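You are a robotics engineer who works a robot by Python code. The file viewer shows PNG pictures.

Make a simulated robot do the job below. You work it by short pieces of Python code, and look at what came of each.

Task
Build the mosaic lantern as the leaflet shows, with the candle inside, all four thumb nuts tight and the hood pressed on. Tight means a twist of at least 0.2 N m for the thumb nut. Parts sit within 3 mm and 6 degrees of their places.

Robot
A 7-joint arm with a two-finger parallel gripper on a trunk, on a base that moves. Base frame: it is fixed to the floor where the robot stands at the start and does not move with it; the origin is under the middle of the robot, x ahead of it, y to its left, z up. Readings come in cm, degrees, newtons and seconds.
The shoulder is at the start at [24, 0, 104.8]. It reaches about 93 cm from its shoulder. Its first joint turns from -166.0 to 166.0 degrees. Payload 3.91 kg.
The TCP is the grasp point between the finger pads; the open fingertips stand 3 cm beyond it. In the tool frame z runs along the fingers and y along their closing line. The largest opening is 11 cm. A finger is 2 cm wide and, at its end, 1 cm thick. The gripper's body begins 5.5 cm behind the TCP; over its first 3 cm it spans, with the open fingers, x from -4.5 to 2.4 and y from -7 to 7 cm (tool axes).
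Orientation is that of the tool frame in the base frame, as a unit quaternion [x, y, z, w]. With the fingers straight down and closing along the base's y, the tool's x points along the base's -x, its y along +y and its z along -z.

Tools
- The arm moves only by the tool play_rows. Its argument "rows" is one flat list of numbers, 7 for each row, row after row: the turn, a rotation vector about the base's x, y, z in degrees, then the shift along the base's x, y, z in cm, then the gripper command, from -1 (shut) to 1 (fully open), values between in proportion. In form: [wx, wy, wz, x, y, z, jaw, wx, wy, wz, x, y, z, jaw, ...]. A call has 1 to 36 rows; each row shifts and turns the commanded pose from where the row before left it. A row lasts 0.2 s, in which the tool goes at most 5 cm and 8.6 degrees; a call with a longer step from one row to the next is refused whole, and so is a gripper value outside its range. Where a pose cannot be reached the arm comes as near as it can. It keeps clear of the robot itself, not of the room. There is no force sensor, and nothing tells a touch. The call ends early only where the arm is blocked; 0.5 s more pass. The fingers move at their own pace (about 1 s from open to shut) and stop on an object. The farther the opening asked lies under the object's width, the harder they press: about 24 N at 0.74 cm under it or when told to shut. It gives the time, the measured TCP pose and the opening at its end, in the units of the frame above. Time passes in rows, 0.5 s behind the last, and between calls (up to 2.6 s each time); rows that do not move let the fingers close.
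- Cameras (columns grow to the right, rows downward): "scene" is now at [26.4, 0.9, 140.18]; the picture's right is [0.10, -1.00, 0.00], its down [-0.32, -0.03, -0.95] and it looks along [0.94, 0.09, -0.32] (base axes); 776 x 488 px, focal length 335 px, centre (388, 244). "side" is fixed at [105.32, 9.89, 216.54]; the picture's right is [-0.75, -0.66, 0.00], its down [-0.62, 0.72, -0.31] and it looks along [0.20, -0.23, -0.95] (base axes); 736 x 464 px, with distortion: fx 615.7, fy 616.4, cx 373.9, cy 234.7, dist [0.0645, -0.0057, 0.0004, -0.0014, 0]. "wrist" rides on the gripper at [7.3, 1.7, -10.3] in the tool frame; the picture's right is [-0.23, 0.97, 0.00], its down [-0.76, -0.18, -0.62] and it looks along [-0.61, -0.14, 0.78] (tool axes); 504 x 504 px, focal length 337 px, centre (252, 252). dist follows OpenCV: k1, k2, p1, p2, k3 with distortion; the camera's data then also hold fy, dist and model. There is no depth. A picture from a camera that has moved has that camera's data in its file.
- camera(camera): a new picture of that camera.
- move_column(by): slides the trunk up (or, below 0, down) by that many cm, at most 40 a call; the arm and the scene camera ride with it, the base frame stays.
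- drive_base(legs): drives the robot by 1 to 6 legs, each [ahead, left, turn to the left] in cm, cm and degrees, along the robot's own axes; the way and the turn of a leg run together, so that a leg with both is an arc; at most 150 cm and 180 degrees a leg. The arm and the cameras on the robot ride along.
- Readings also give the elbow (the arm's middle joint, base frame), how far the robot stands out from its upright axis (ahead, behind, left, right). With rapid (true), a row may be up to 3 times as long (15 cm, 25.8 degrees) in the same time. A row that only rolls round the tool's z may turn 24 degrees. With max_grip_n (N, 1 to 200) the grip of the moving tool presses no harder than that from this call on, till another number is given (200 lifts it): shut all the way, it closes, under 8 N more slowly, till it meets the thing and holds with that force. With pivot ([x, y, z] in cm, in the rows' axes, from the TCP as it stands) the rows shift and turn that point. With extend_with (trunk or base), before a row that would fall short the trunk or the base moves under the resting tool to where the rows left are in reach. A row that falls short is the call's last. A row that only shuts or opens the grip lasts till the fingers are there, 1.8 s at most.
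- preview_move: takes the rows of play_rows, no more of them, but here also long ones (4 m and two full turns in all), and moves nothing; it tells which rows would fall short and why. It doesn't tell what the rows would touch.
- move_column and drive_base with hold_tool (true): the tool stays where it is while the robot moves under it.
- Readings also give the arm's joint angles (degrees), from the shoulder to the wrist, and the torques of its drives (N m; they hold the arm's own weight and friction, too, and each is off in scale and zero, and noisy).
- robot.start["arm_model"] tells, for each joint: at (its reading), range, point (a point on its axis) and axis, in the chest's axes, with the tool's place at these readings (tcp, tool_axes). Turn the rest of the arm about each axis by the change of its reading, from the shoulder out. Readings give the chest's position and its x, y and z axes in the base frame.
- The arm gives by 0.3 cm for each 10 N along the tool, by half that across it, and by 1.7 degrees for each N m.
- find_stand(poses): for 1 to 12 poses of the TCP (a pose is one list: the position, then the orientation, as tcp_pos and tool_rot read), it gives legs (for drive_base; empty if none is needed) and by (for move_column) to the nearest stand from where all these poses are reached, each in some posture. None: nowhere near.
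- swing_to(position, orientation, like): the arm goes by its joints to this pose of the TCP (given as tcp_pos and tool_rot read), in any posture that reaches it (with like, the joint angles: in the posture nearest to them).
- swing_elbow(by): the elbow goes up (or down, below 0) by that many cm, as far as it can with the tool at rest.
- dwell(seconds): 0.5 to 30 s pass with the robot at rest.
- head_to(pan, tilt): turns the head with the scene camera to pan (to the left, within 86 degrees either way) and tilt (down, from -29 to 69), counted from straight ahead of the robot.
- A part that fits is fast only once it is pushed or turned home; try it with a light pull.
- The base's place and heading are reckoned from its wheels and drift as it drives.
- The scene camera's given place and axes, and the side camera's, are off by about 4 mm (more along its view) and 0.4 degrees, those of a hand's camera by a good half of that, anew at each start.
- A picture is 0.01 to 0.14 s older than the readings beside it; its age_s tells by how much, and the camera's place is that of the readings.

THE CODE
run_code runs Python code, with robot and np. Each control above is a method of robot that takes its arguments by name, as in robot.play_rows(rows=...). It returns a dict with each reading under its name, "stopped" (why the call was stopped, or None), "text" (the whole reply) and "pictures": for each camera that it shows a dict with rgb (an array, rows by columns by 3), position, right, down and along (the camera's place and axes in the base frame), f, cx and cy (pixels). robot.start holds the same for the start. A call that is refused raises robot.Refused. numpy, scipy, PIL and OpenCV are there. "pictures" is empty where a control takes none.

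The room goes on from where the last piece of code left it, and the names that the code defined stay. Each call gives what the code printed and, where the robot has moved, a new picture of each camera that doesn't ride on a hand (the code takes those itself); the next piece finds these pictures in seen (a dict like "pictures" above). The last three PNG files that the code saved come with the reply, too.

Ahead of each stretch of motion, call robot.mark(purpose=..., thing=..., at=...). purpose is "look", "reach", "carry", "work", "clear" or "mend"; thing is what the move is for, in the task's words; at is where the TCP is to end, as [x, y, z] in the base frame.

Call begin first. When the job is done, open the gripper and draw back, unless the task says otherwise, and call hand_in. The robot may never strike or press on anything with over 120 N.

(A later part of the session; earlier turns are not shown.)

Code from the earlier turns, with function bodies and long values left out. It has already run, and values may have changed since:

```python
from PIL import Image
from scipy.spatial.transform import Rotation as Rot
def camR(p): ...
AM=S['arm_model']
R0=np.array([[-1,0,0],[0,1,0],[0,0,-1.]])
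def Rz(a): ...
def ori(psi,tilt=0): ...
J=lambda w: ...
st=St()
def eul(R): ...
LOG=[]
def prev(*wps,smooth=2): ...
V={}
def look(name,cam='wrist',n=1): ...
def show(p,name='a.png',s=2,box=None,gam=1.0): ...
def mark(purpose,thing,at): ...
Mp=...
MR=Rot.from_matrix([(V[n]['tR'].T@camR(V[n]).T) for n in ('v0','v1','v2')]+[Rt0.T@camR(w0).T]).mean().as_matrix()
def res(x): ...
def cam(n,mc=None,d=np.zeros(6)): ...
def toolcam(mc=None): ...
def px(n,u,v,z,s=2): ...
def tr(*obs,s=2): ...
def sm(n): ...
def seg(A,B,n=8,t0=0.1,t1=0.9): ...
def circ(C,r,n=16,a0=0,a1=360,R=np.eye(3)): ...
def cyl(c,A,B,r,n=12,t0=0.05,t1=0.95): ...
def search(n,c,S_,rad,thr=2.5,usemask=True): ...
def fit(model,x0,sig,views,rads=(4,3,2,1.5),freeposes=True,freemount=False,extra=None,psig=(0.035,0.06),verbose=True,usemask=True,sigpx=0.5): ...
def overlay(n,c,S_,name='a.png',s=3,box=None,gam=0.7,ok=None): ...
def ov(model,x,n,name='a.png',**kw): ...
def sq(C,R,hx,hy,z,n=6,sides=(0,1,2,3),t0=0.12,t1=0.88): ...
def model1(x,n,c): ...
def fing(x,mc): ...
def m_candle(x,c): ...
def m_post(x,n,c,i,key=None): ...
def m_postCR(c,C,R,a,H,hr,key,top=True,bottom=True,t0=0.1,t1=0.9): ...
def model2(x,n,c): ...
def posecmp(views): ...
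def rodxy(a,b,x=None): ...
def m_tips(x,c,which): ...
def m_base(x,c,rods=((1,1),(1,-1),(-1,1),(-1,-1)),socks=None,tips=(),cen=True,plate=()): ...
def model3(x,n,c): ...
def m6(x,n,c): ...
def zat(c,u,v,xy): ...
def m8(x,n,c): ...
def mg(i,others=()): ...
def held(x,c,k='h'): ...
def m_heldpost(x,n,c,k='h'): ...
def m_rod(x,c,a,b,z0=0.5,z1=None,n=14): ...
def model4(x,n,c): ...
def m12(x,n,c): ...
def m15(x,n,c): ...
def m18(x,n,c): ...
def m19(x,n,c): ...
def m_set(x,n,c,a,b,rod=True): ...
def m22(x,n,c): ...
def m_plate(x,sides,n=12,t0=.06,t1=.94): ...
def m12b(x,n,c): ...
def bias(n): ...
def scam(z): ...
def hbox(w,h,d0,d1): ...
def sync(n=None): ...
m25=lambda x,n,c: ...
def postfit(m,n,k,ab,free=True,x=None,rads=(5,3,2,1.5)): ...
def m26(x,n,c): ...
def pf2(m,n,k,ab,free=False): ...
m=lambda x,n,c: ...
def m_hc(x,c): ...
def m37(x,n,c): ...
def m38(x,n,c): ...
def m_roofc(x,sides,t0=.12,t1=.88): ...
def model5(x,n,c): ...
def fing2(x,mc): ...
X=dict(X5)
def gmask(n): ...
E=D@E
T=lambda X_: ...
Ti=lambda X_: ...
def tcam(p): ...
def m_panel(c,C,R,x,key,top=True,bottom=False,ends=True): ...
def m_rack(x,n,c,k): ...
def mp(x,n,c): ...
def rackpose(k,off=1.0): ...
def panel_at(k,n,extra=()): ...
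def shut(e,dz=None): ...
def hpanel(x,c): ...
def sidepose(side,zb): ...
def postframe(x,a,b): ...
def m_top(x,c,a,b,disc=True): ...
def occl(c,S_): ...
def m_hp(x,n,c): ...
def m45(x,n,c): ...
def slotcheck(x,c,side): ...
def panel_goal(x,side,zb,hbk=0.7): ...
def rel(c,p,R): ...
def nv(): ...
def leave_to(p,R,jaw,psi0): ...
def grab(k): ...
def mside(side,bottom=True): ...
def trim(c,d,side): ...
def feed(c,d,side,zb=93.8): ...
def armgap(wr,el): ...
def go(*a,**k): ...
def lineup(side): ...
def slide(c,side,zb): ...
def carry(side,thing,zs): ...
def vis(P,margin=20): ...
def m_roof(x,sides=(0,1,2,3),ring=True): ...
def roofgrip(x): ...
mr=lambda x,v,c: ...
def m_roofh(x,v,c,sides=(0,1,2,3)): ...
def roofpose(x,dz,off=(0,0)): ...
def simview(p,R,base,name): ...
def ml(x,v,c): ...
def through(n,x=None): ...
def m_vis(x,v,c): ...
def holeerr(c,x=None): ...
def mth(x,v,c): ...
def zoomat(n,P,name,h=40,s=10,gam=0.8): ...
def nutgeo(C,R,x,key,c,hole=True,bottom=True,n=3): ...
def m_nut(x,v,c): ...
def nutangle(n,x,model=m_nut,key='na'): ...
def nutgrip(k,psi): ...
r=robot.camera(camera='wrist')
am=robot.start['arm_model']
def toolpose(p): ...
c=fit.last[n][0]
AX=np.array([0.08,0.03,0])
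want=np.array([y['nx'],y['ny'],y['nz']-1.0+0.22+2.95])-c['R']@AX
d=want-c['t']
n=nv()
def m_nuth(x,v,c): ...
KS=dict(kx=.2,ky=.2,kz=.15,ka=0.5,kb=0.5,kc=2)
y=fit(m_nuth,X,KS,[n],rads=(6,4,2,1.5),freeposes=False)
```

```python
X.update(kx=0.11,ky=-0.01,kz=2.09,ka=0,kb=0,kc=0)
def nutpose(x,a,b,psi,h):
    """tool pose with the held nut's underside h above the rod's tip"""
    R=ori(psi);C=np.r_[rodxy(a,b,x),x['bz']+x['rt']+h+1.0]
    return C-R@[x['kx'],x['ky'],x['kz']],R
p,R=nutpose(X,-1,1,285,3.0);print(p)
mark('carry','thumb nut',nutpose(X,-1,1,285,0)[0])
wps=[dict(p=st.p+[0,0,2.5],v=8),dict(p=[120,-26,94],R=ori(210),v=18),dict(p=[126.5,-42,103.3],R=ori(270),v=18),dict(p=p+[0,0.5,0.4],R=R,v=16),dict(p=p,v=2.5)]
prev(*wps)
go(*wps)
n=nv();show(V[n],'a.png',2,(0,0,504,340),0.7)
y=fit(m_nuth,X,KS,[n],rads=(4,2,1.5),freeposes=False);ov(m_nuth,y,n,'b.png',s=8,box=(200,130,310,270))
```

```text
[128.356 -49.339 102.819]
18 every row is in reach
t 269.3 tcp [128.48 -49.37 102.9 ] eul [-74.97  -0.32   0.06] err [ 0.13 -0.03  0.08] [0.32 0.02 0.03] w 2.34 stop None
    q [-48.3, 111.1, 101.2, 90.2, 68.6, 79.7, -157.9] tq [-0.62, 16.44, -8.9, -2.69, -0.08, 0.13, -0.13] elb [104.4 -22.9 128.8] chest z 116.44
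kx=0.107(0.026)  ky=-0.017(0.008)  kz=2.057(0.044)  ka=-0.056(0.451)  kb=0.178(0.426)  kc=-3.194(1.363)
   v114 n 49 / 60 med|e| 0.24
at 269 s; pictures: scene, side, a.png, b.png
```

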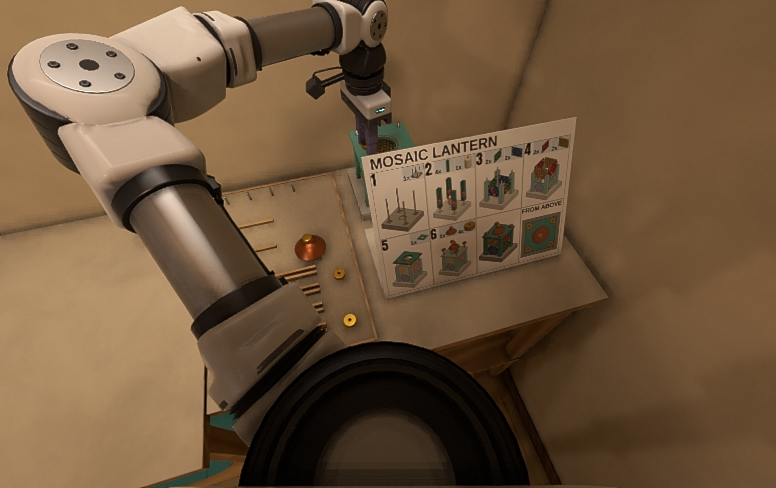

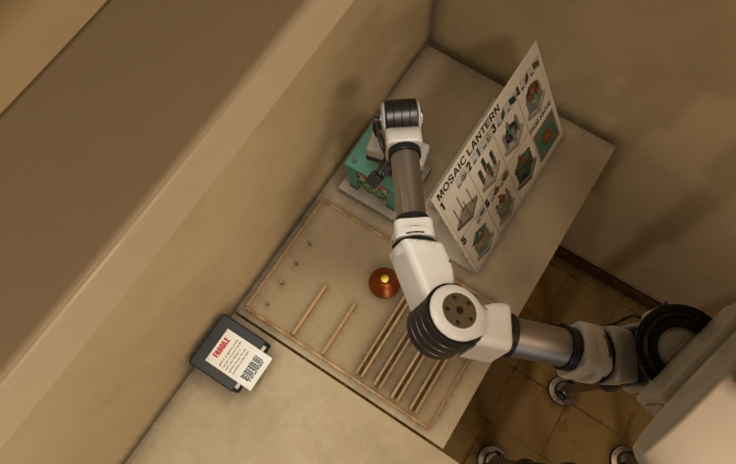

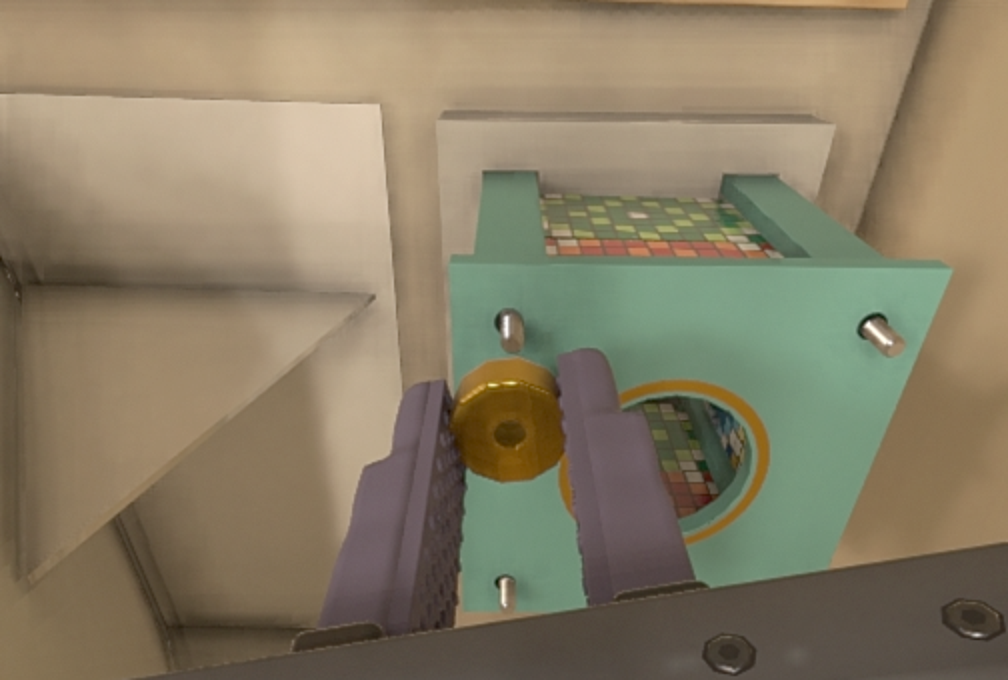

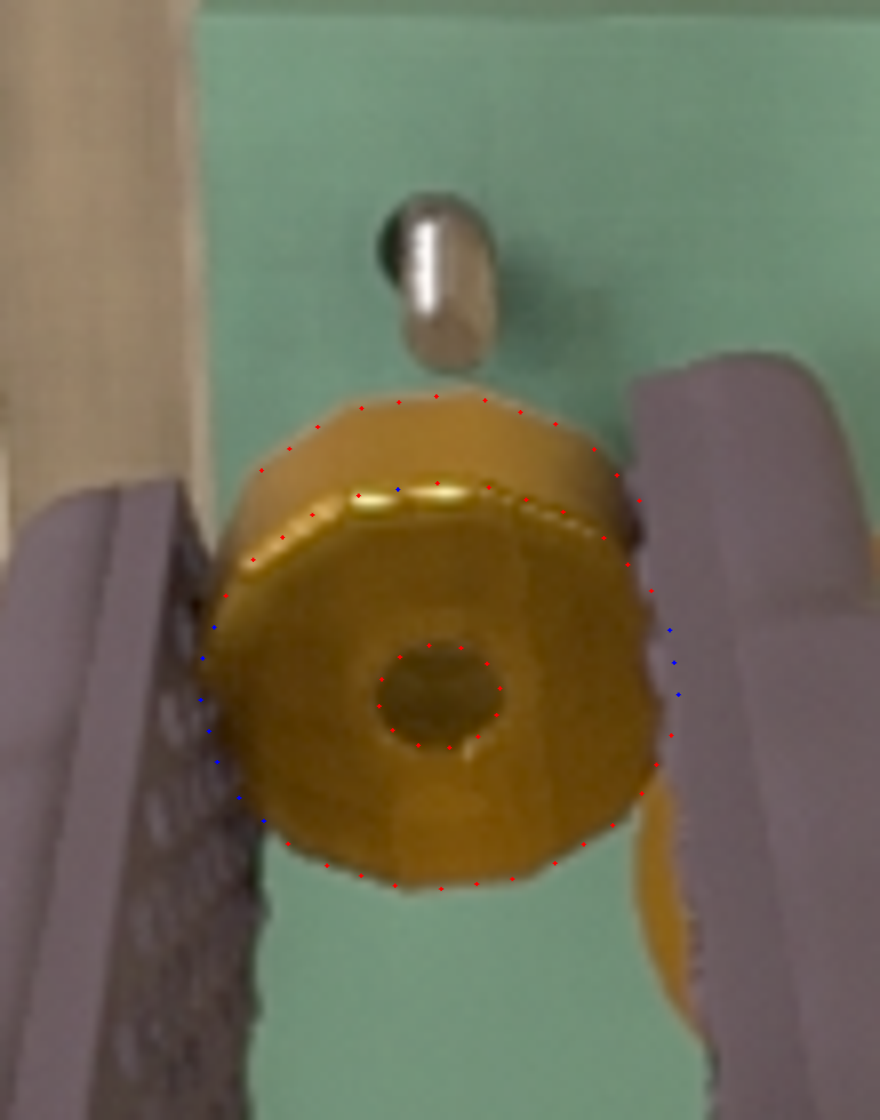

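```python
X.update({k:y[k] for k in('kx','ky','kz')});X.update(ox=0.,oy=0.,oa=0.,oz=95.40,rhr=0.395)
VIS={};ON={}   # ON[(a,b)] = top z of a nut standing on that rod
HELD=[True];HOOD=[False]
def roofframe(x):
    Rb=Rz(x['byaw']);return np.array([x['bx'],x['by'],0])+Rb@[x['ox'],x['oy'],0]+[0,0,x['oz']],Rb@Rz(x['oa'])
def lant_raw(x,c):
    C,R=roofframe(x);o=[sq(C,R,6.58,6.58,0,16,t0=.04,t1=.96),circ(C,x['rro'],32)]
    o+=m_plate(x,(0,1,2,3),n=14)
    for a in(-1,1):
        for b in(-1,1):
            P=np.r_[rodxy(a,b,x),x['oz']];o+=[cyl(c,P+[0,0,0.55],P+[0,0,1.15],0.3,3),circ(P+[0,0,x['bz']+x['rt']-x['oz']],x['rtr'],6)]
    return np.concatenate(o)
def m_lant(x,v,c):
    S_=lant_raw(x,c)
    if v not in VIS:
        P=S_[:,0];ok=np.ones(len(P),bool);C,R=roofframe(x)
        for i,p in enumerate(P):
            d=c['position']-p;L=np.linalg.norm(d);Q=p+d/L*np.arange(0.3,L-3,0.1)[:,None];q=(Q-C)@R;m=np.abs(q[:,:2]).max(1)
            if p[2]<94 and (((m<6.75)&(q[:,2]<0.05)&(q[:,2]>-0.9))|((m<6.3)&(q[:,2]<0))).any(): ok[i]=False
            for (a,b),zt in ON.items():
                r=np.linalg.norm(Q[:,:2]-rodxy(a,b,x),axis=1)
                if ((r<1.45)&(Q[:,2]<zt+0.1)&(Q[:,2]>zt-1.1)).any() or (np.linalg.norm(p[:2]-rodxy(a,b,x))<0.5 and p[2]>95): ok[i]=False
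            t=(Q-c['t'])@c['R']
            if HELD[0]==1 and ((np.linalg.norm(t[:,:2]-[x['kx'],x['ky']],axis=1)<1.45)&(t[:,2]>1.9)&(t[:,2]<3.2)).any(): ok[i]=False
            if HELD[0]==2 and ((np.linalg.norm(t[:,:2],axis=1)<1.3+np.clip((t[:,2]-3)*1.4,0,2.5))&(t[:,2]>1.3)&(t[:,2]<6.4)).any(): ok[i]=False
            if HOOD[0] and ((np.linalg.norm(q[:,:2],axis=1)<np.clip(3.9-q[:,2]*1.1,1.3,9))&(q[:,2]<4.3)&(q[:,2]>-0.1)).any(): ok[i]=False
            # leaflet
            if ((Q[:,0]<119.5)&(Q[:,1]<-45.5)&(Q[:,2]<106.8)&(Q[:,0]>117)).any(): ok[i]=False
        VIS[v]=ok
    return S_[VIS[v]]
y=fit(m_lant,X,dict(bx=.03,by=.03,byaw=.1,ox=.1,oy=.1,oa=.6,oz=.05),[n],rads=(5,3,2,1.5),psig=(0.12,0.1));posecmp([n]);ov(m_lant,y,n,'a.png',s=3.5,box=(150,30,504,330))
def nuterr(c,x,a,b):
    return (c['t']+c['R']@[x['kx'],x['ky'],x['kz']+1.0]-np.r_[rodxy(a,b,x),x['bz']+x['rt']])
print(nuterr(fit.last[n][0],y,-1,1))
```

```text
bx=133.431(0.029)  by=-54.120(0.029)  byaw=1.291(0.078)  ox=-0.097(0.014)  oy=0.082(0.016)  oa=-0.039(0.106)  oz=95.425(0.027)
   v114 n 108 / 162 med|e| 0.17 [-0.065 -0.034  0.024 -0.033  0.064 -0.023]
v114 fit [128.29 -49.46 102.92] reply-fit [ 0.19  0.09 -0.02] [ 0.06 -0.08  0.1 ] pic-fit [-0.06 -0.02 -0.03] [ 0.   -0.05 -0.05] cmd-fit [ 0.06  0.12 -0.1 ] [-0.26 -0.1   0.07]
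[-0.078 -0.113  3.133]
at 269 s; pictures: a.png
```

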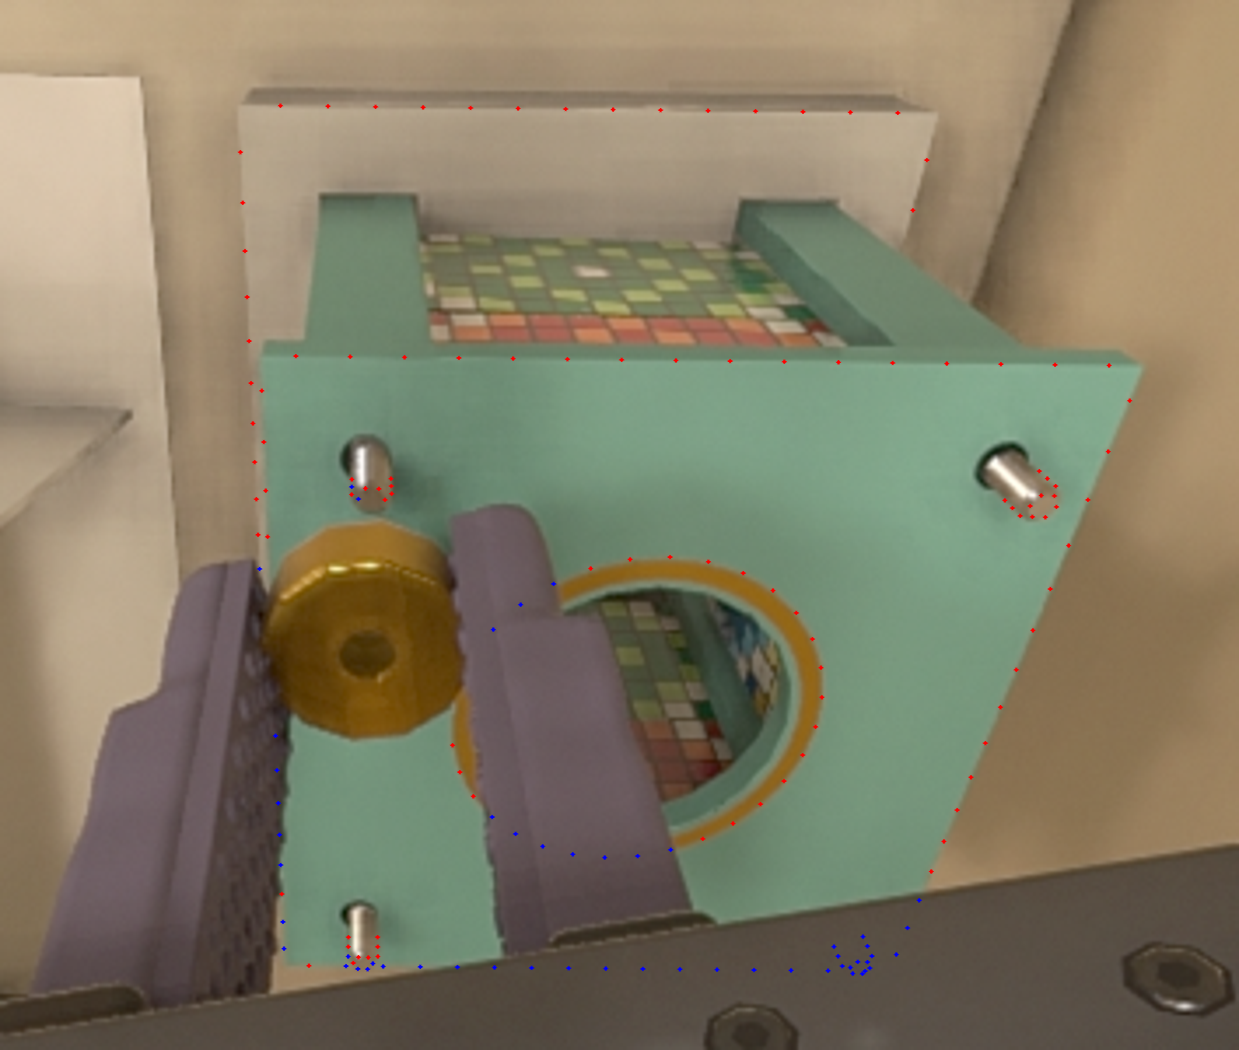

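```python
X.update({k:y[k] for k in('bx','by','byaw','ox','oy','oa')});X['oz']=95.41
LS=dict(bx=.02,by=.02,byaw=.05,ox=.02,oy=.02,oa=.1)
def lfit(n,sig=None,psig=(0.15,0.1),rads=(6,4,2,1.5),verbose=True):
    y=fit(m_lant,X,sig or LS,[n],rads=rads,psig=psig,verbose=verbose);return y,fit.last[n][0]
def tq(k=3):
    return np.array(st.r['joint_torques'])
e=nuterr(fit.last[n][0],X,-1,1)
go(dict(p=st.p-[e[0],e[1],e[2]-0.35],v=4))
n=nv();y,c=lfit(n);e=nuterr(c,y,-1,1);print('nut err',e);ov(m_lant,y,n,'a.png',s=3,box=(150,30,504,330));print(list(st.r.keys()))
```

```text
t 270.7 tcp [128.46 -49.32 100.11] eul [-75.06  -0.32   0.06] err [ 0.03 -0.09  0.07] [ 0.32  0.02 -0.06] w 2.34 stop None
    q [-47.9, 109.1, 103.4, 90.7, 70.6, 77.4, -158.4] tq [-0.66, 16.72, -8.96, -2.59, -0.12, 0.03, -0.09] elb [104.9 -22.9 127.1] chest z 116.44
bx=133.431(0.020)  by=-54.120(0.020)  byaw=1.293(0.047)  ox=-0.095(0.011)  oy=0.086(0.011)  oa=-0.059(0.074)
   v115 n 79 / 153 med|e| 0.20 [ 0.004  0.001 -0.053 -0.032  0.058 -0.004]
nut err [ 0.037 -0.012  0.254]
['stopped', 'text', 'clock', 'tcp_pos', 'tool_rot', 'grip_width', 'joint angles', 'joint torques', 'elbow', "joints allow a turn about the tool's z of", 'trunk travel left (down, up)', 'robot x, y, heading', 'stands out', 'chest position', 'chest axes', 'head pan, tilt', 'pictures']
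at 271 s; pictures: scene, side, a.png
```

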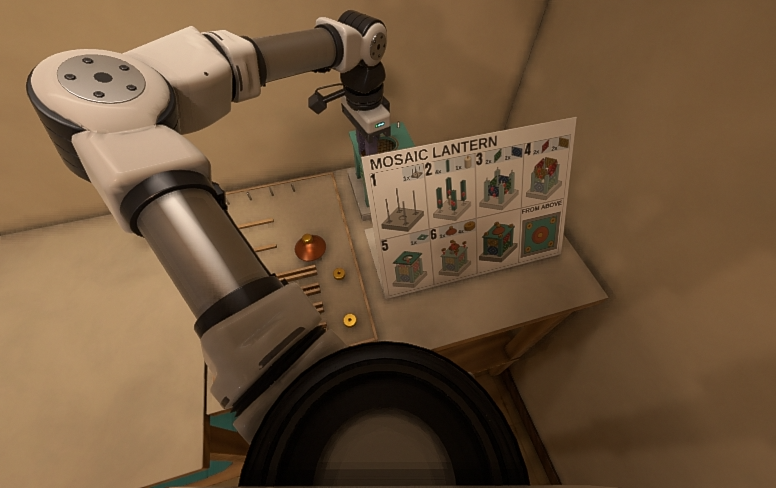

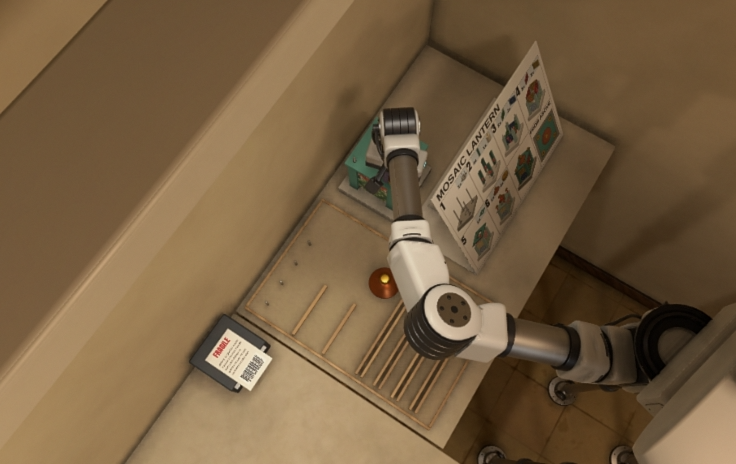

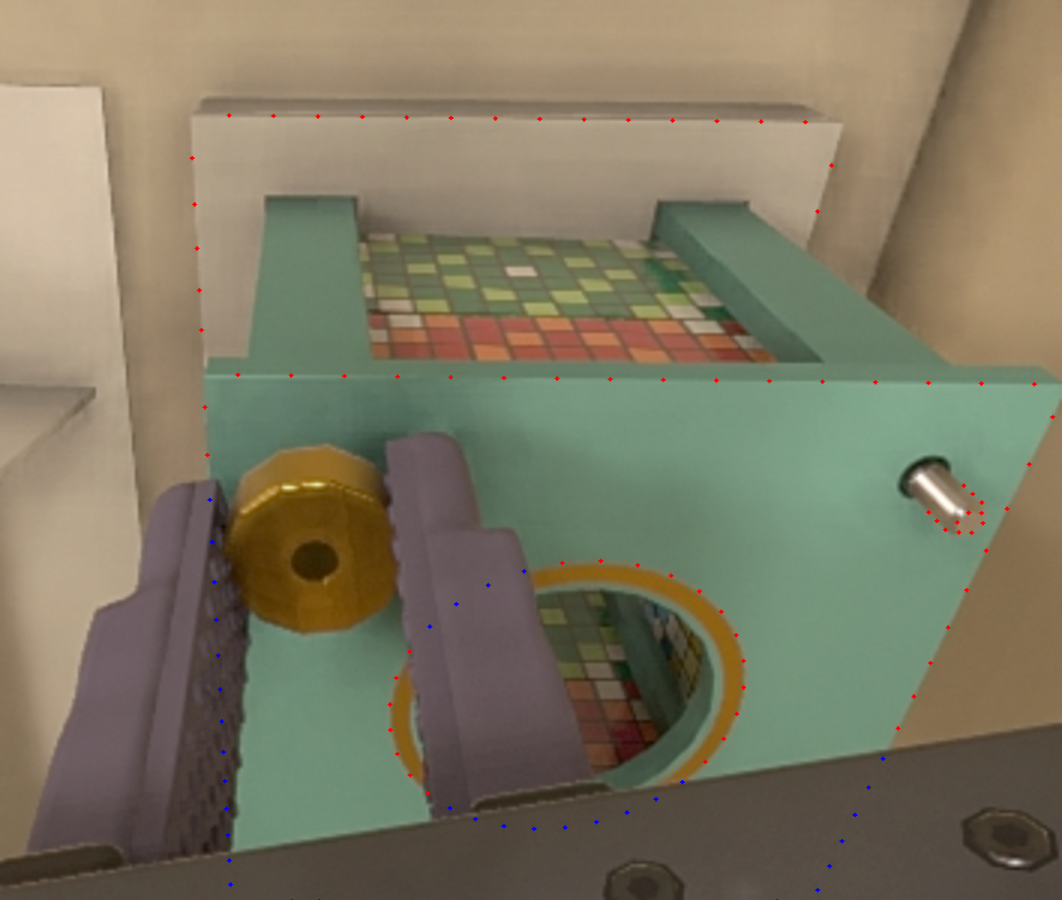

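```python
def status(a,b,held=True,verbose=False):
    n=nv();y,c=lfit(n,verbose=verbose);k=fit(m_nuth,X,dict(KS,kc=4),[n],rads=(4,2,1.5),freeposes=False,verbose=False) if held else X
    e=nuterr(c,k,a,b)
    print(n,'psi %.1f'%eul(c['R'])[0],'cmd-fit',(st.p-c['t']).round(2),'tool z %.2f'%c['t'][2],'nut in hand',np.round([k['kx'],k['ky'],k['kz'],k['kc']],2),'nut-tip',e.round(2),'w',st.r['grip_width'],'tq',st.r['joint torques'])
    return n,c,k,e
go(dict(p=st.p-[0.02,0,0.65],v=1.2))
n,c,k,e=status(-1,1);show(V[n],'a.png',3,(150,30,504,330),0.7)
```

```text
t 271.8 tcp [128.56 -49.31  99.37] eul [-75.06  -0.19  -0.13] err [ 0.15 -0.08 -0.02] [ 0.15  0.17 -0.06] w 2.34 stop None
    q [-47.7, 108.5, 103.9, 90.6, 71.0, 76.9, -158.3] tq [-2.63, 16.68, -7.69, -3.37, 0.45, 0.29, -0.14] elb [104.8 -23.  127.1] chest z 116.44
v116 psi -75.1 cmd-fit [-0.01  0.18  0.04] tool z 99.35 nut in hand [ 0.11 -0.01  2.05 -4.92] nut-tip [ 0.06 -0.06 -0.43] w 2.34 tq [-2.63, 16.68, -7.69, -3.37, 0.45, 0.29, -0.14]
at 272 s; pictures: scene, side, a.png
```

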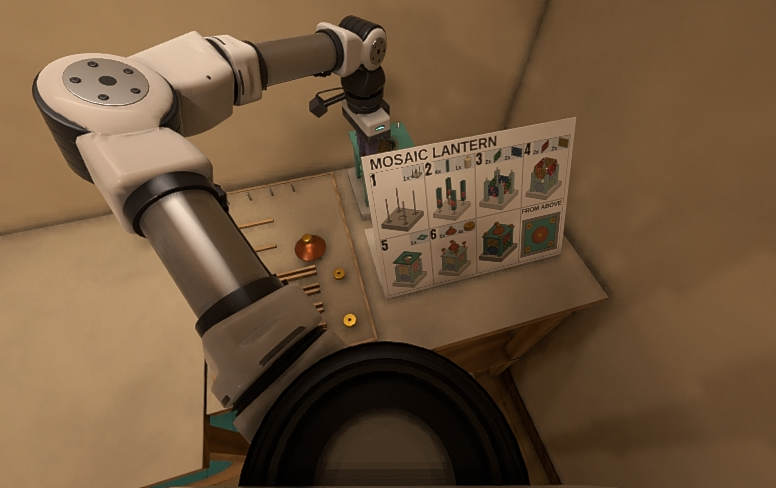

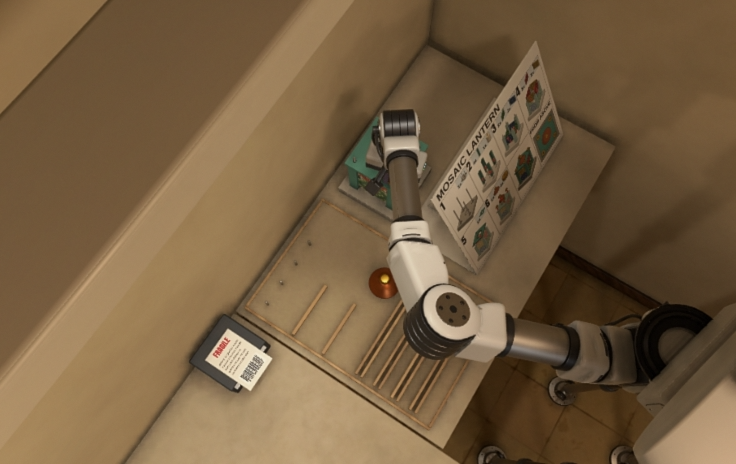

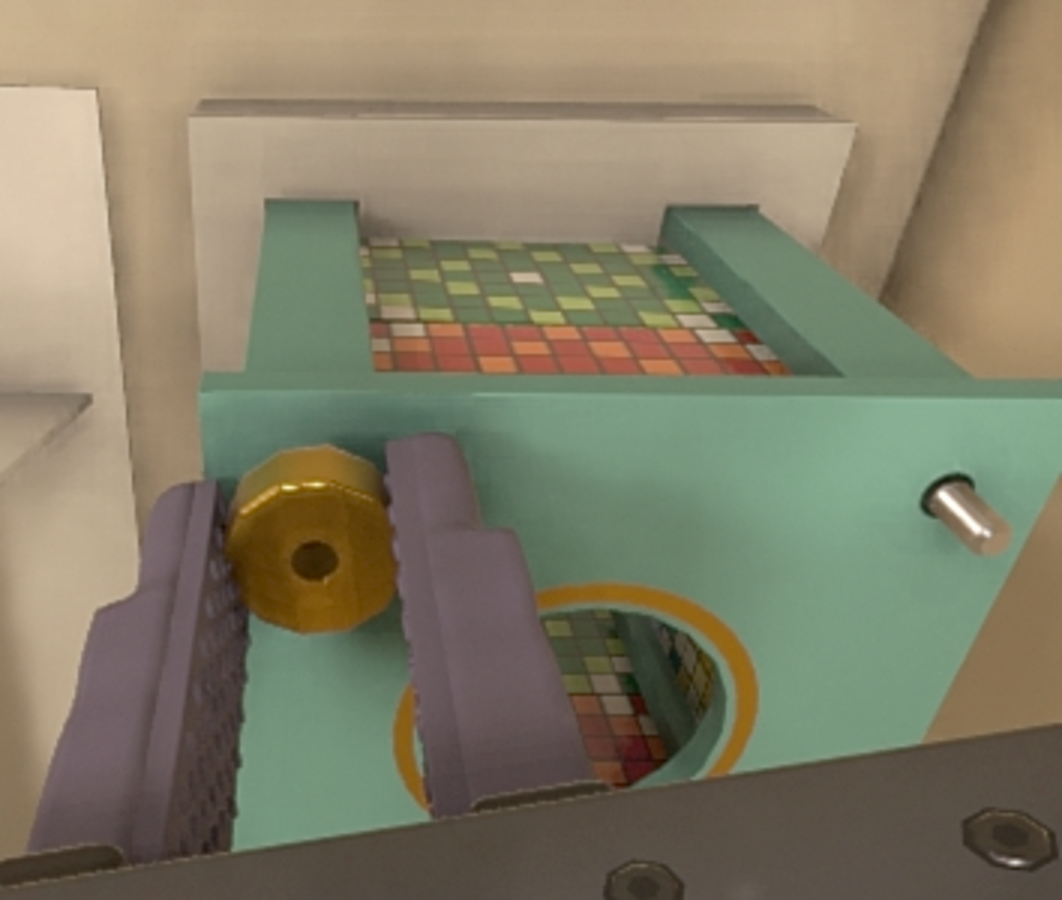

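```python
go(dict(p=st.p+[0.06,-0.08,-0.4],v=1.0))
n,c,k,e=status(-1,1);show(V[n],'a.png',3,(150,30,504,330),0.7)
```

```text
t 272.7 tcp [128.42 -49.37  99.15] eul [-75.06  -0.19  -0.13] err [-0.05 -0.07  0.16] [ 0.15  0.17 -0.06] w 2.34 stop None
    q [-47.7, 108.3, 104.1, 90.7, 71.2, 76.7, -158.4] tq [-2.69, 16.85, -7.58, -3.19, 0.84, 0.02, -0.18] elb [104.9 -22.8 127. ] chest z 116.45
v117 psi -75.1 cmd-fit [ 0.11  0.12 -0.14] tool z 99.12 nut in hand [ 0.13 -0.01  2.02 -4.1 ] nut-tip [-0.   -0.07 -0.62] w 2.34 tq [-2.69, 16.85, -7.58, -3.19, 0.84, 0.02, -0.18]
at 273 s; pictures: scene, side, a.png
```

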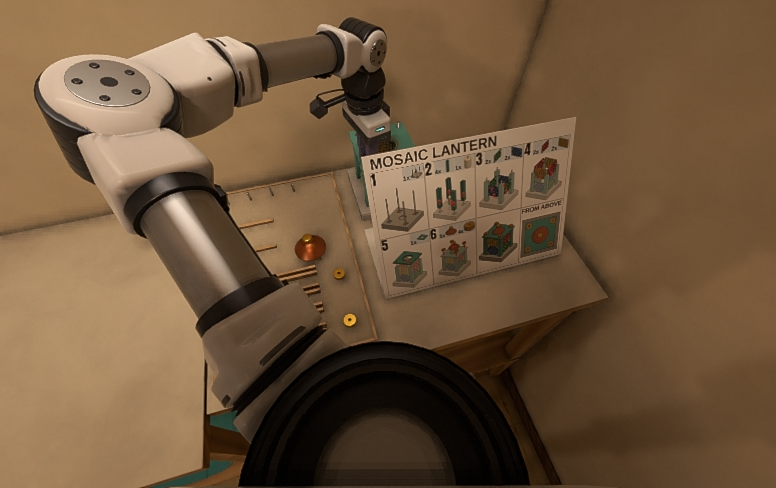

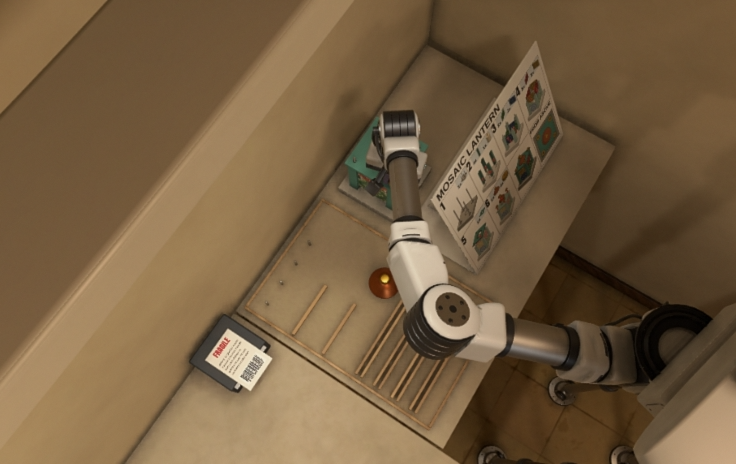

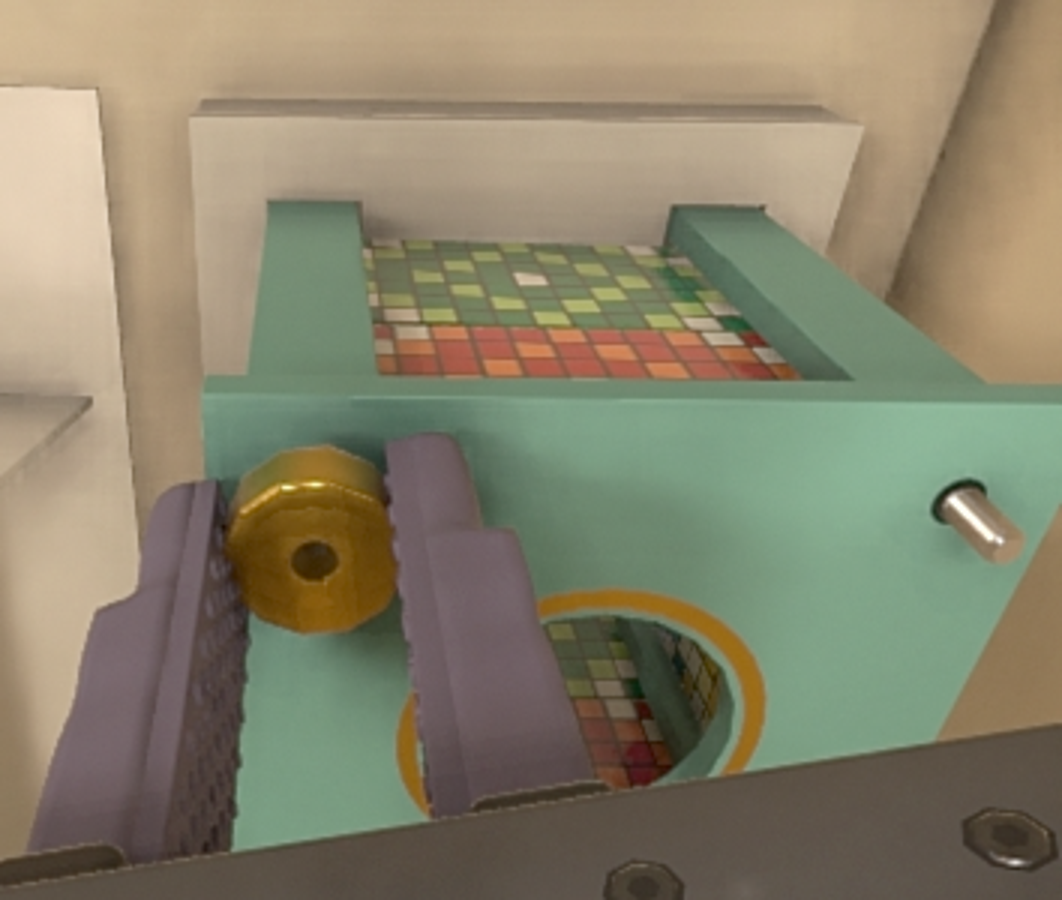

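```python
def jac(r):
    q=np.array(r['joint angles']);am=robot.start['arm_model']
    P=np.array(am['point'],float);A=np.array(am['axis'],float);tcp=np.array(am['tcp'],float)
    for i in range(7):
        Rr=Rot.from_rotvec(A[i]*np.radians(q[i]-am['at'][i])).as_matrix()
        P[i+1:]=(P[i+1:]-P[i])@Rr.T+P[i];A[i+1:]=A[i+1:]@Rr.T;tcp=Rr@(tcp-P[i])+P[i]
    Cx=np.array(r['chest axes']).T;A=A@Cx.T@E.T;D=(tcp-P)@Cx.T@E.T+[0,0,-2.6]
    return np.c_[np.cross(A,D/100),A]     # tau = Jt @ [F,M]  (what the arm exerts)
def wrench(r,tq0):
    Jt=jac(r);sg=np.array([.3,.4,.4,.45,.07,.07,.035]);pr=np.array([20,20,20,.15,.15,1.0])
    A=np.r_[Jt/sg[:,None],np.diag(1/pr)];b=np.r_[(np.array(r['joint torques'])-tq0)/sg,np.zeros(6)]
    s=np.linalg.lstsq(A,b,rcond=None)[0];return s.round(2),np.sqrt(np.diag(np.linalg.inv(A.T@A))).round(2)
tq0=np.mean([LOG[-3][2]['joint torques'],LOG[-4][2]['joint torques']],0);tq0[6]=-0.17;print(tq0)
for l in LOG[-4:]: print(wrench(l[2],tq0))
print(jac(st.r).round(2))
```

```text
[-0.64 16.58 -8.93 -2.64 -0.1   0.08 -0.17]
(array([-0.04,  0.11, -0.15,  0.01,  0.01, -0.04]), array([0.66, 0.44, 0.74, 0.11, 0.14, 0.03]))
(array([ 0.04,  0.02,  0.18, -0.05,  0.01, -0.08]), array([0.66, 0.44, 0.74, 0.11, 0.14, 0.03]))
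(array([ 1.46,  2.94, -1.15, -0.14,  0.01, -0.03]), array([0.66, 0.44, 0.74, 0.11, 0.14, 0.03]))
(array([ 3.08,  2.68, -2.  , -0.07, -0.08,  0.01]), array([0.66, 0.44, 0.74, 0.11, 0.14, 0.03]))
[[-0.11 -0.54 -0.    0.    0.   -1.  ]
 [ 0.17  0.11  0.4   0.54 -0.84  0.  ]
 [-0.07  0.33 -0.36  0.8   0.51  0.31]
 [-0.35 -0.18 -0.12  0.13  0.37 -0.92]
 [ 0.18  0.13 -0.    0.58 -0.78 -0.23]
 [-0.14  0.19  0.    0.8   0.59 -0.  ]
 [-0.   -0.   -0.   -0.    0.   -1.  ]]
at 273 s; pictures: none, as the robot has not moved
```

```python
AX=np.array(AM['axis'],float);RAX=np.array([0.07,0.04,0])
def screw(ang,dz=0.,off=(0,0),dxy=(0,0),w=42,jaw=None,**kw):
    """roll by ang (deg about +z; clockwise from above is negative) about the point off (tool x,y from the TCP)"""
    m=max(1,int(np.ceil(abs(ang)/30)));o=np.array([off[0],off[1],0]);C=st.p+st.R@o;z=-st.R[:,2];wps=[]
    for i in range(1,m+1):
        R=Rot.from_rotvec(z*np.radians(ang*i/m)).as_matrix()@st.R
        d=dict(p=C-R@o+np.r_[np.array(dxy)*min(1,i/min(m,1)),dz*i/m],R=R,w=w,v=3)
        if jaw is not None:d['jaw']=jaw
        wps.append(d)
    return go(*wps,**kw)
mark('work','thumb nut',nutpose(X,-1,1,45,-1.3)[0])
screw(-90,dz=-0.22,off=(0.07,-0.04),dxy=(-0.05,-0.05))
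n,c,k,e=status(-1,1);print(wrench(st.r,tq0)[0]);show(V[n],'a.png',2.5,(0,0,504,330),0.7)
```

```text
t 275.5 tcp [128.35 -49.22  99.21] eul [-164.49   -0.14   -0.09] err [0.04 0.13 0.44] [ 0.12 -0.11  0.51] w 2.34 stop None
    q [-48.9, 103.1, 98.5, 91.1, 77.1, 81.7, -70.9] tq [-0.54, 14.58, -7.1, -1.72, 0.25, -0.1, -0.12] elb [105.3 -22.1 123.9] chest z 116.46
v118 psi -164.4 cmd-fit [ 0.18 -0.07 -0.31] tool z 99.07 nut in hand [ 0.19  0.    1.92 -5.6 ] nut-tip [-0.01  0.01 -0.57] w 2.34 tq [-0.54, 14.58, -7.1, -1.72, 0.25, -0.1, -0.12]
[ 1.14 -0.28 -5.7   0.09 -0.1  -0.06]
at 275 s; pictures: scene, side, a.png
```

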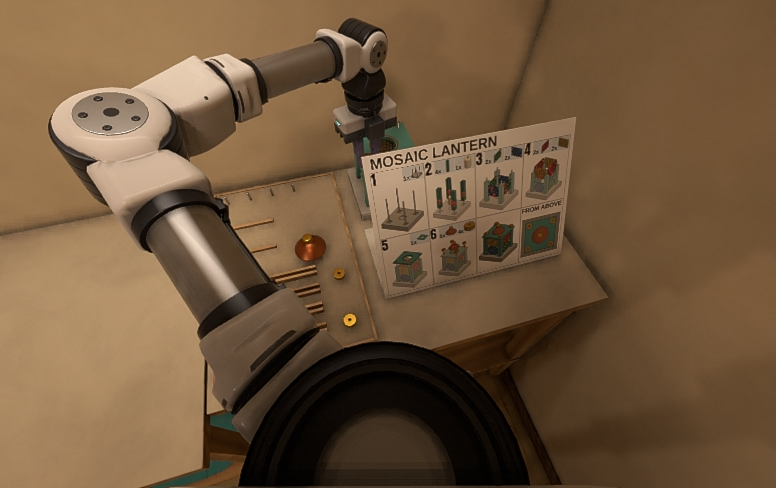

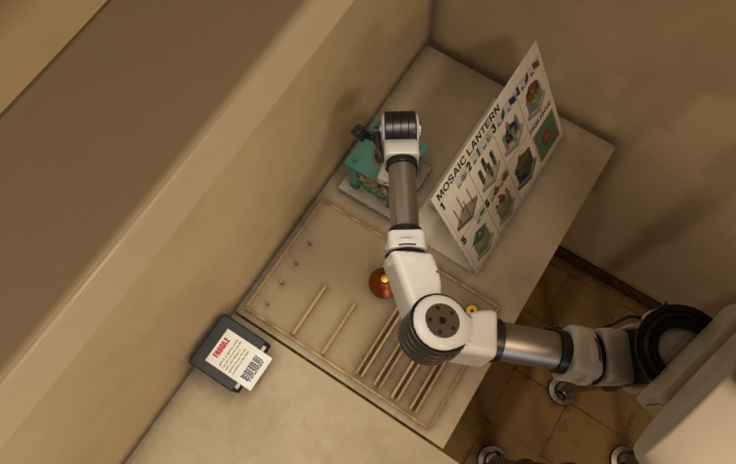

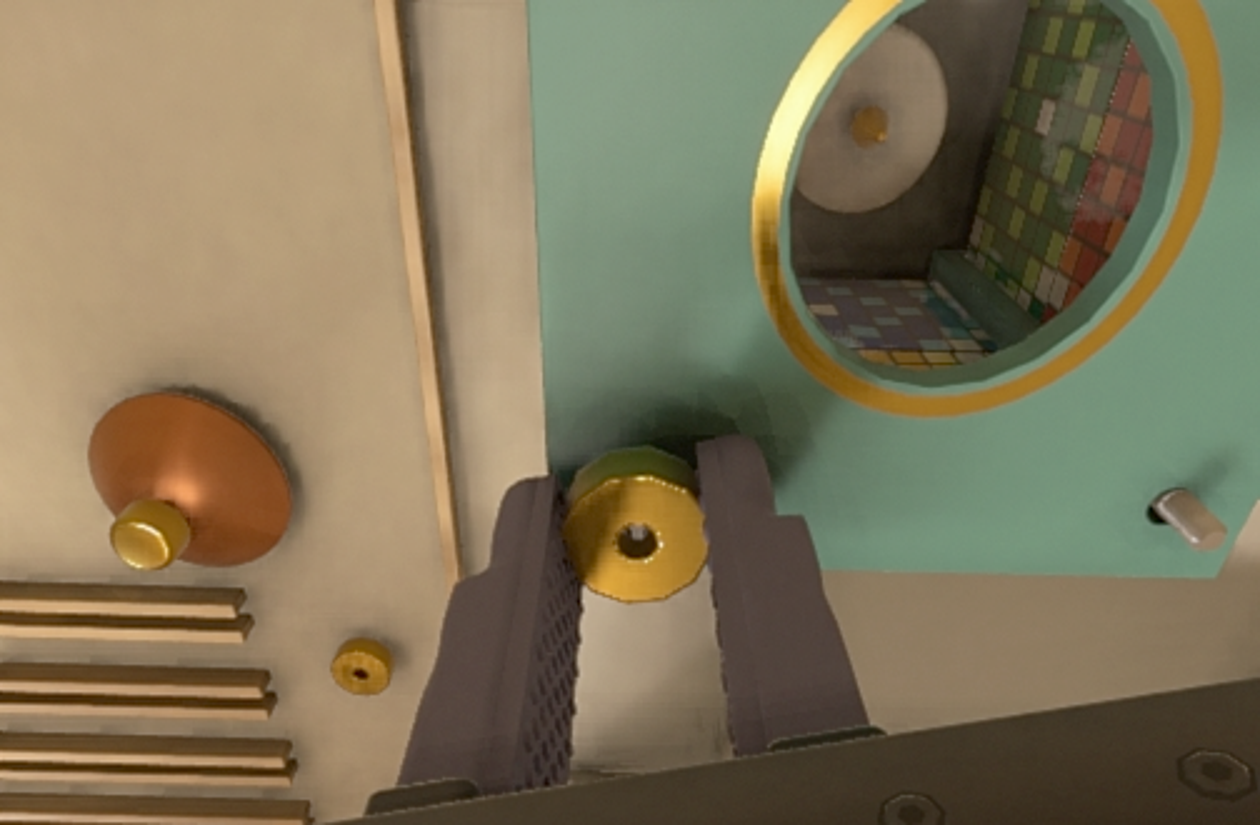

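```python
screw(-150,dz=0.0,off=(0.07,-0.04))
n,c,k,e=status(-1,1);print(wrench(st.r,tq0)[0]);show(V[n],'a.png',2.5,(0,0,504,330),0.7)
look('sc_n1','scene');look('sd_n1','side');show(V['sc_n1'],'b.png',6,(300,20,480,190),0.7)
```

```text
t 279.7 tcp [128.46 -49.15  99.15] eul [45.42 -0.05 -0.1 ] err [0.07 0.08 0.38] [-0.11 -0.04  0.42] w 2.34 stop None
    q [-49.7, 96.9, 92.2, 91.0, 83.0, 87.6, 78.4] tq [-0.71, 13.71, -6.65, 0.07, -0.18, 0.17, -0.11] elb [105.5 -21.2 120.6] chest z 116.38
v119 psi 45.5 cmd-fit [-0.08 -0.12 -0.28] tool z 99.04 nut in hand [ 0.17 -0.    1.96 -5.59] nut-tip [ 0.04  0.01 -0.65] w 2.34 tq [-0.71, 13.71, -6.65, 0.07, -0.18, 0.17, -0.11]
[-1.66 -0.02 -6.63  0.02 -0.21 -0.07]
at 280 s; pictures: scene, side, a.png, b.png
```

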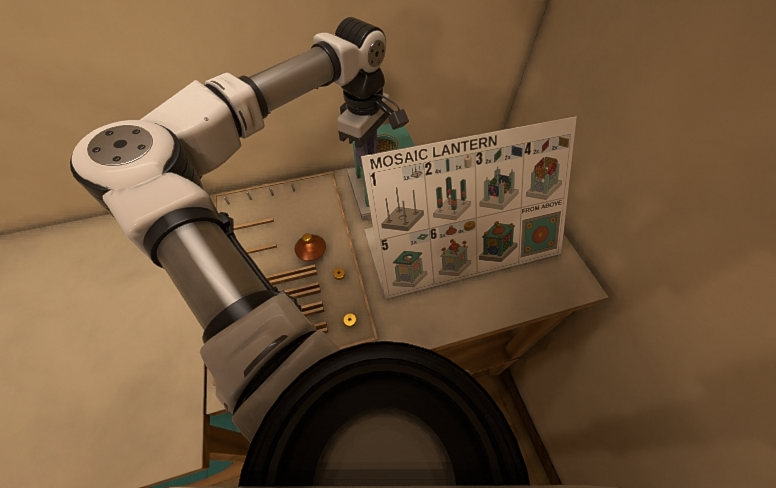

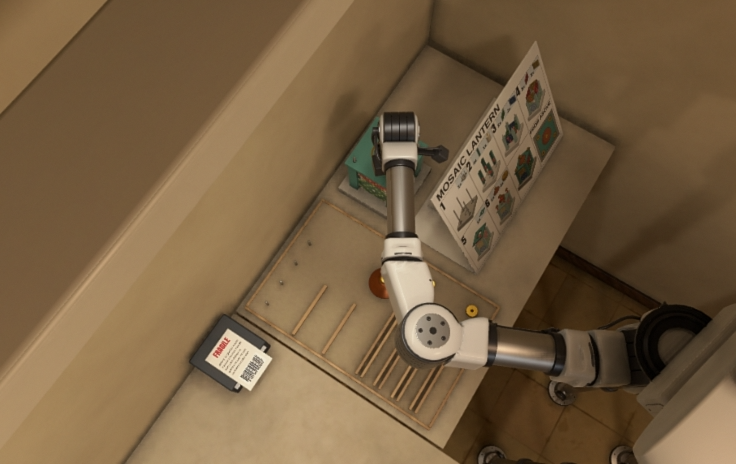

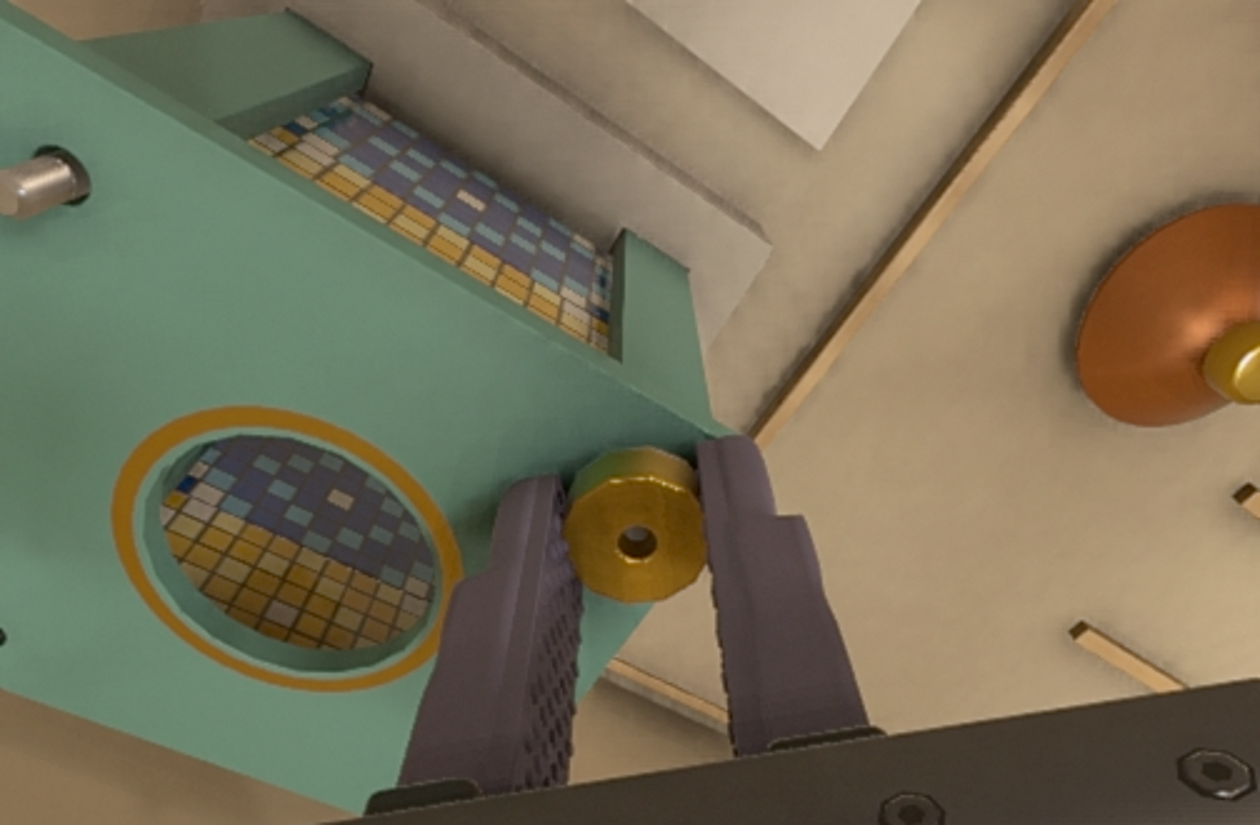

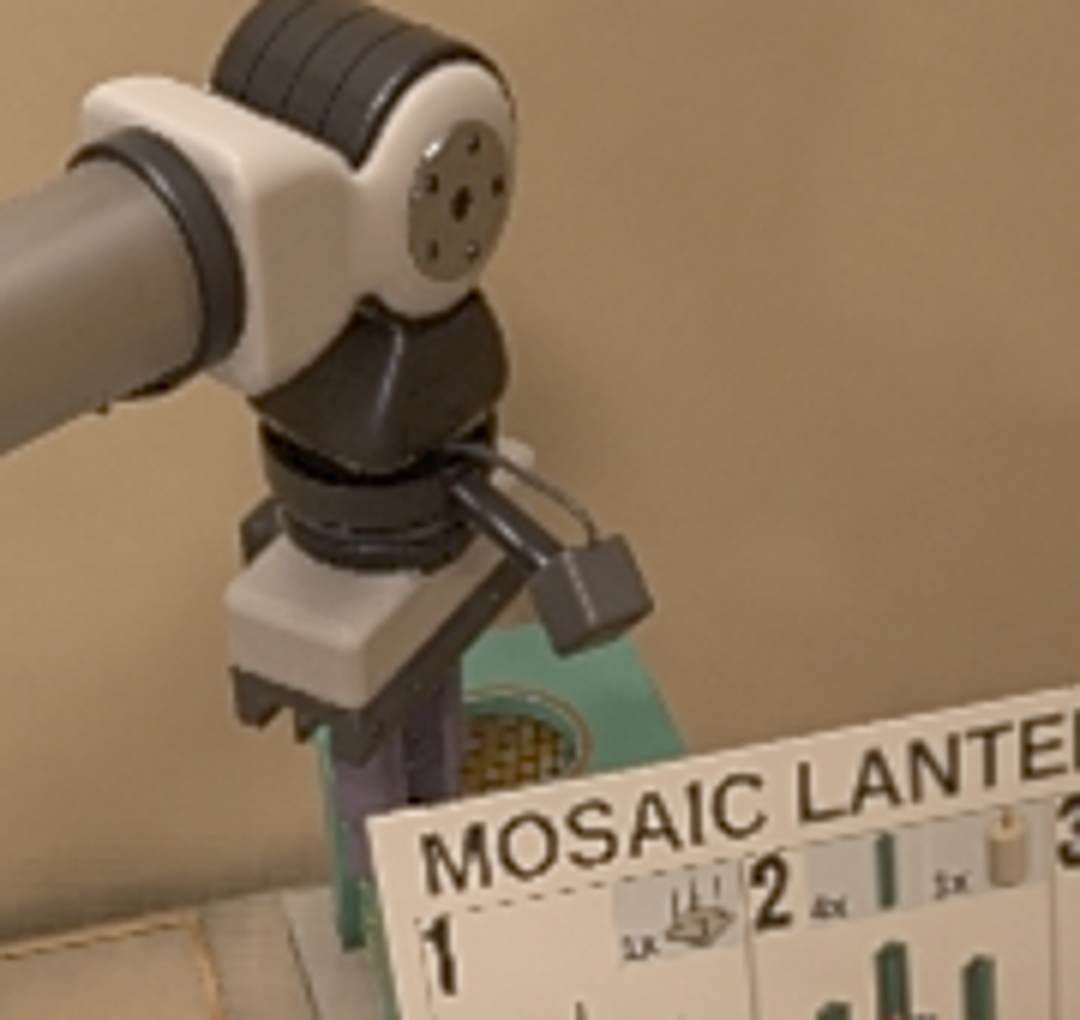

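```python
vs=['v115','v116','v117','v118','v119']
y=fit(m_lant,X,dict(ox=.05,oy=.05,oa=.2,oz=.02,rro=.01),vs,rads=(4,2,1.5),psig=(0.15,0.08));posecmp(vs)
ims=[]
for v in vs:
    a=V[v]['rgb'][195:240,232:277];a=(255*(a/255.)**0.6).astype(np.uint8);ims.append(np.array(Image.fromarray(a).resize((360,360),Image.BICUBIC)))
Image.fromarray(np.vstack([np.hstack(ims[:3]),np.hstack(ims[2:])])).save('a.png')
ov(m_lant,y,'v119','b.png',s=2.5)
```

```text
rro=3.322(0.003)  ox=-0.084(0.007)  oy=0.073(0.007)  oa=-0.099(0.052)  oz=95.415(0.011)
   v115 n 79 / 153 med|e| 0.22 [ 0.012 -0.01  -0.048  0.004  0.06  -0.013]
   v116 n 71 / 153 med|e| 0.17 [ 0.014 -0.023 -0.011  0.009  0.011  0.003]
   v117 n 70 / 153 med|e| 0.21 [-0.046 -0.021 -0.021  0.012  0.05   0.041]
   v118 n 56 / 128 med|e| 0.23 [-0.083  0.018 -0.129  0.009  0.059  0.055]
   v119 n 74 / 147 med|e| 0.19 [ 0.043 -0.018  0.001  0.007 -0.056  0.057]
v115 fit [128.41 -49.37 100.04] reply-fit [0.05 0.06 0.07] [ 0.01 -0.07  0.  ] pic-fit [-0.07 -0.04  0.03] [-0.01 -0.06  0.02] cmd-fit [ 0.02  0.15 -0.01] [-0.32 -0.09  0.07]
v116 fit [128.43 -49.42  99.35] reply-fit [0.13 0.11 0.02] [-0.06 -0.02  0.06] pic-fit [-0.16 -0.06  0.  ] [ 0.04 -0.01 -0.06] cmd-fit [-0.02  0.19  0.04] [-0.21 -0.19  0.12]
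v117 fit [128.38 -49.44  99.12] reply-fit [0.05 0.07 0.03] [0.   0.01 0.03] pic-fit [ 0.05 -0.03  0.01] [-0.03 -0.11 -0.12] cmd-fit [ 0.1   0.14 -0.13] [-0.15 -0.16  0.1 ]
v118 fit [128.12 -49.28  99.05] reply-fit [0.24 0.06 0.16] [ 0.02 -0.03 -0.03] pic-fit [-0.07 -0.1   0.1 ] [-0.04 -0.09 -0.08] cmd-fit [ 0.19 -0.07 -0.28] [-0.1   0.08 -0.53]
v119 fit [128.47 -49.09  99.04] reply-fit [-0.01 -0.05  0.11] [-0.02  0.04 -0.06] pic-fit [-0.08  0.09 -0.12] [ 0.    0.07 -0.05] cmd-fit [-0.08 -0.13 -0.27] [ 0.09  0.08 -0.49]
at 280 s; pictures: a.png, b.png
```

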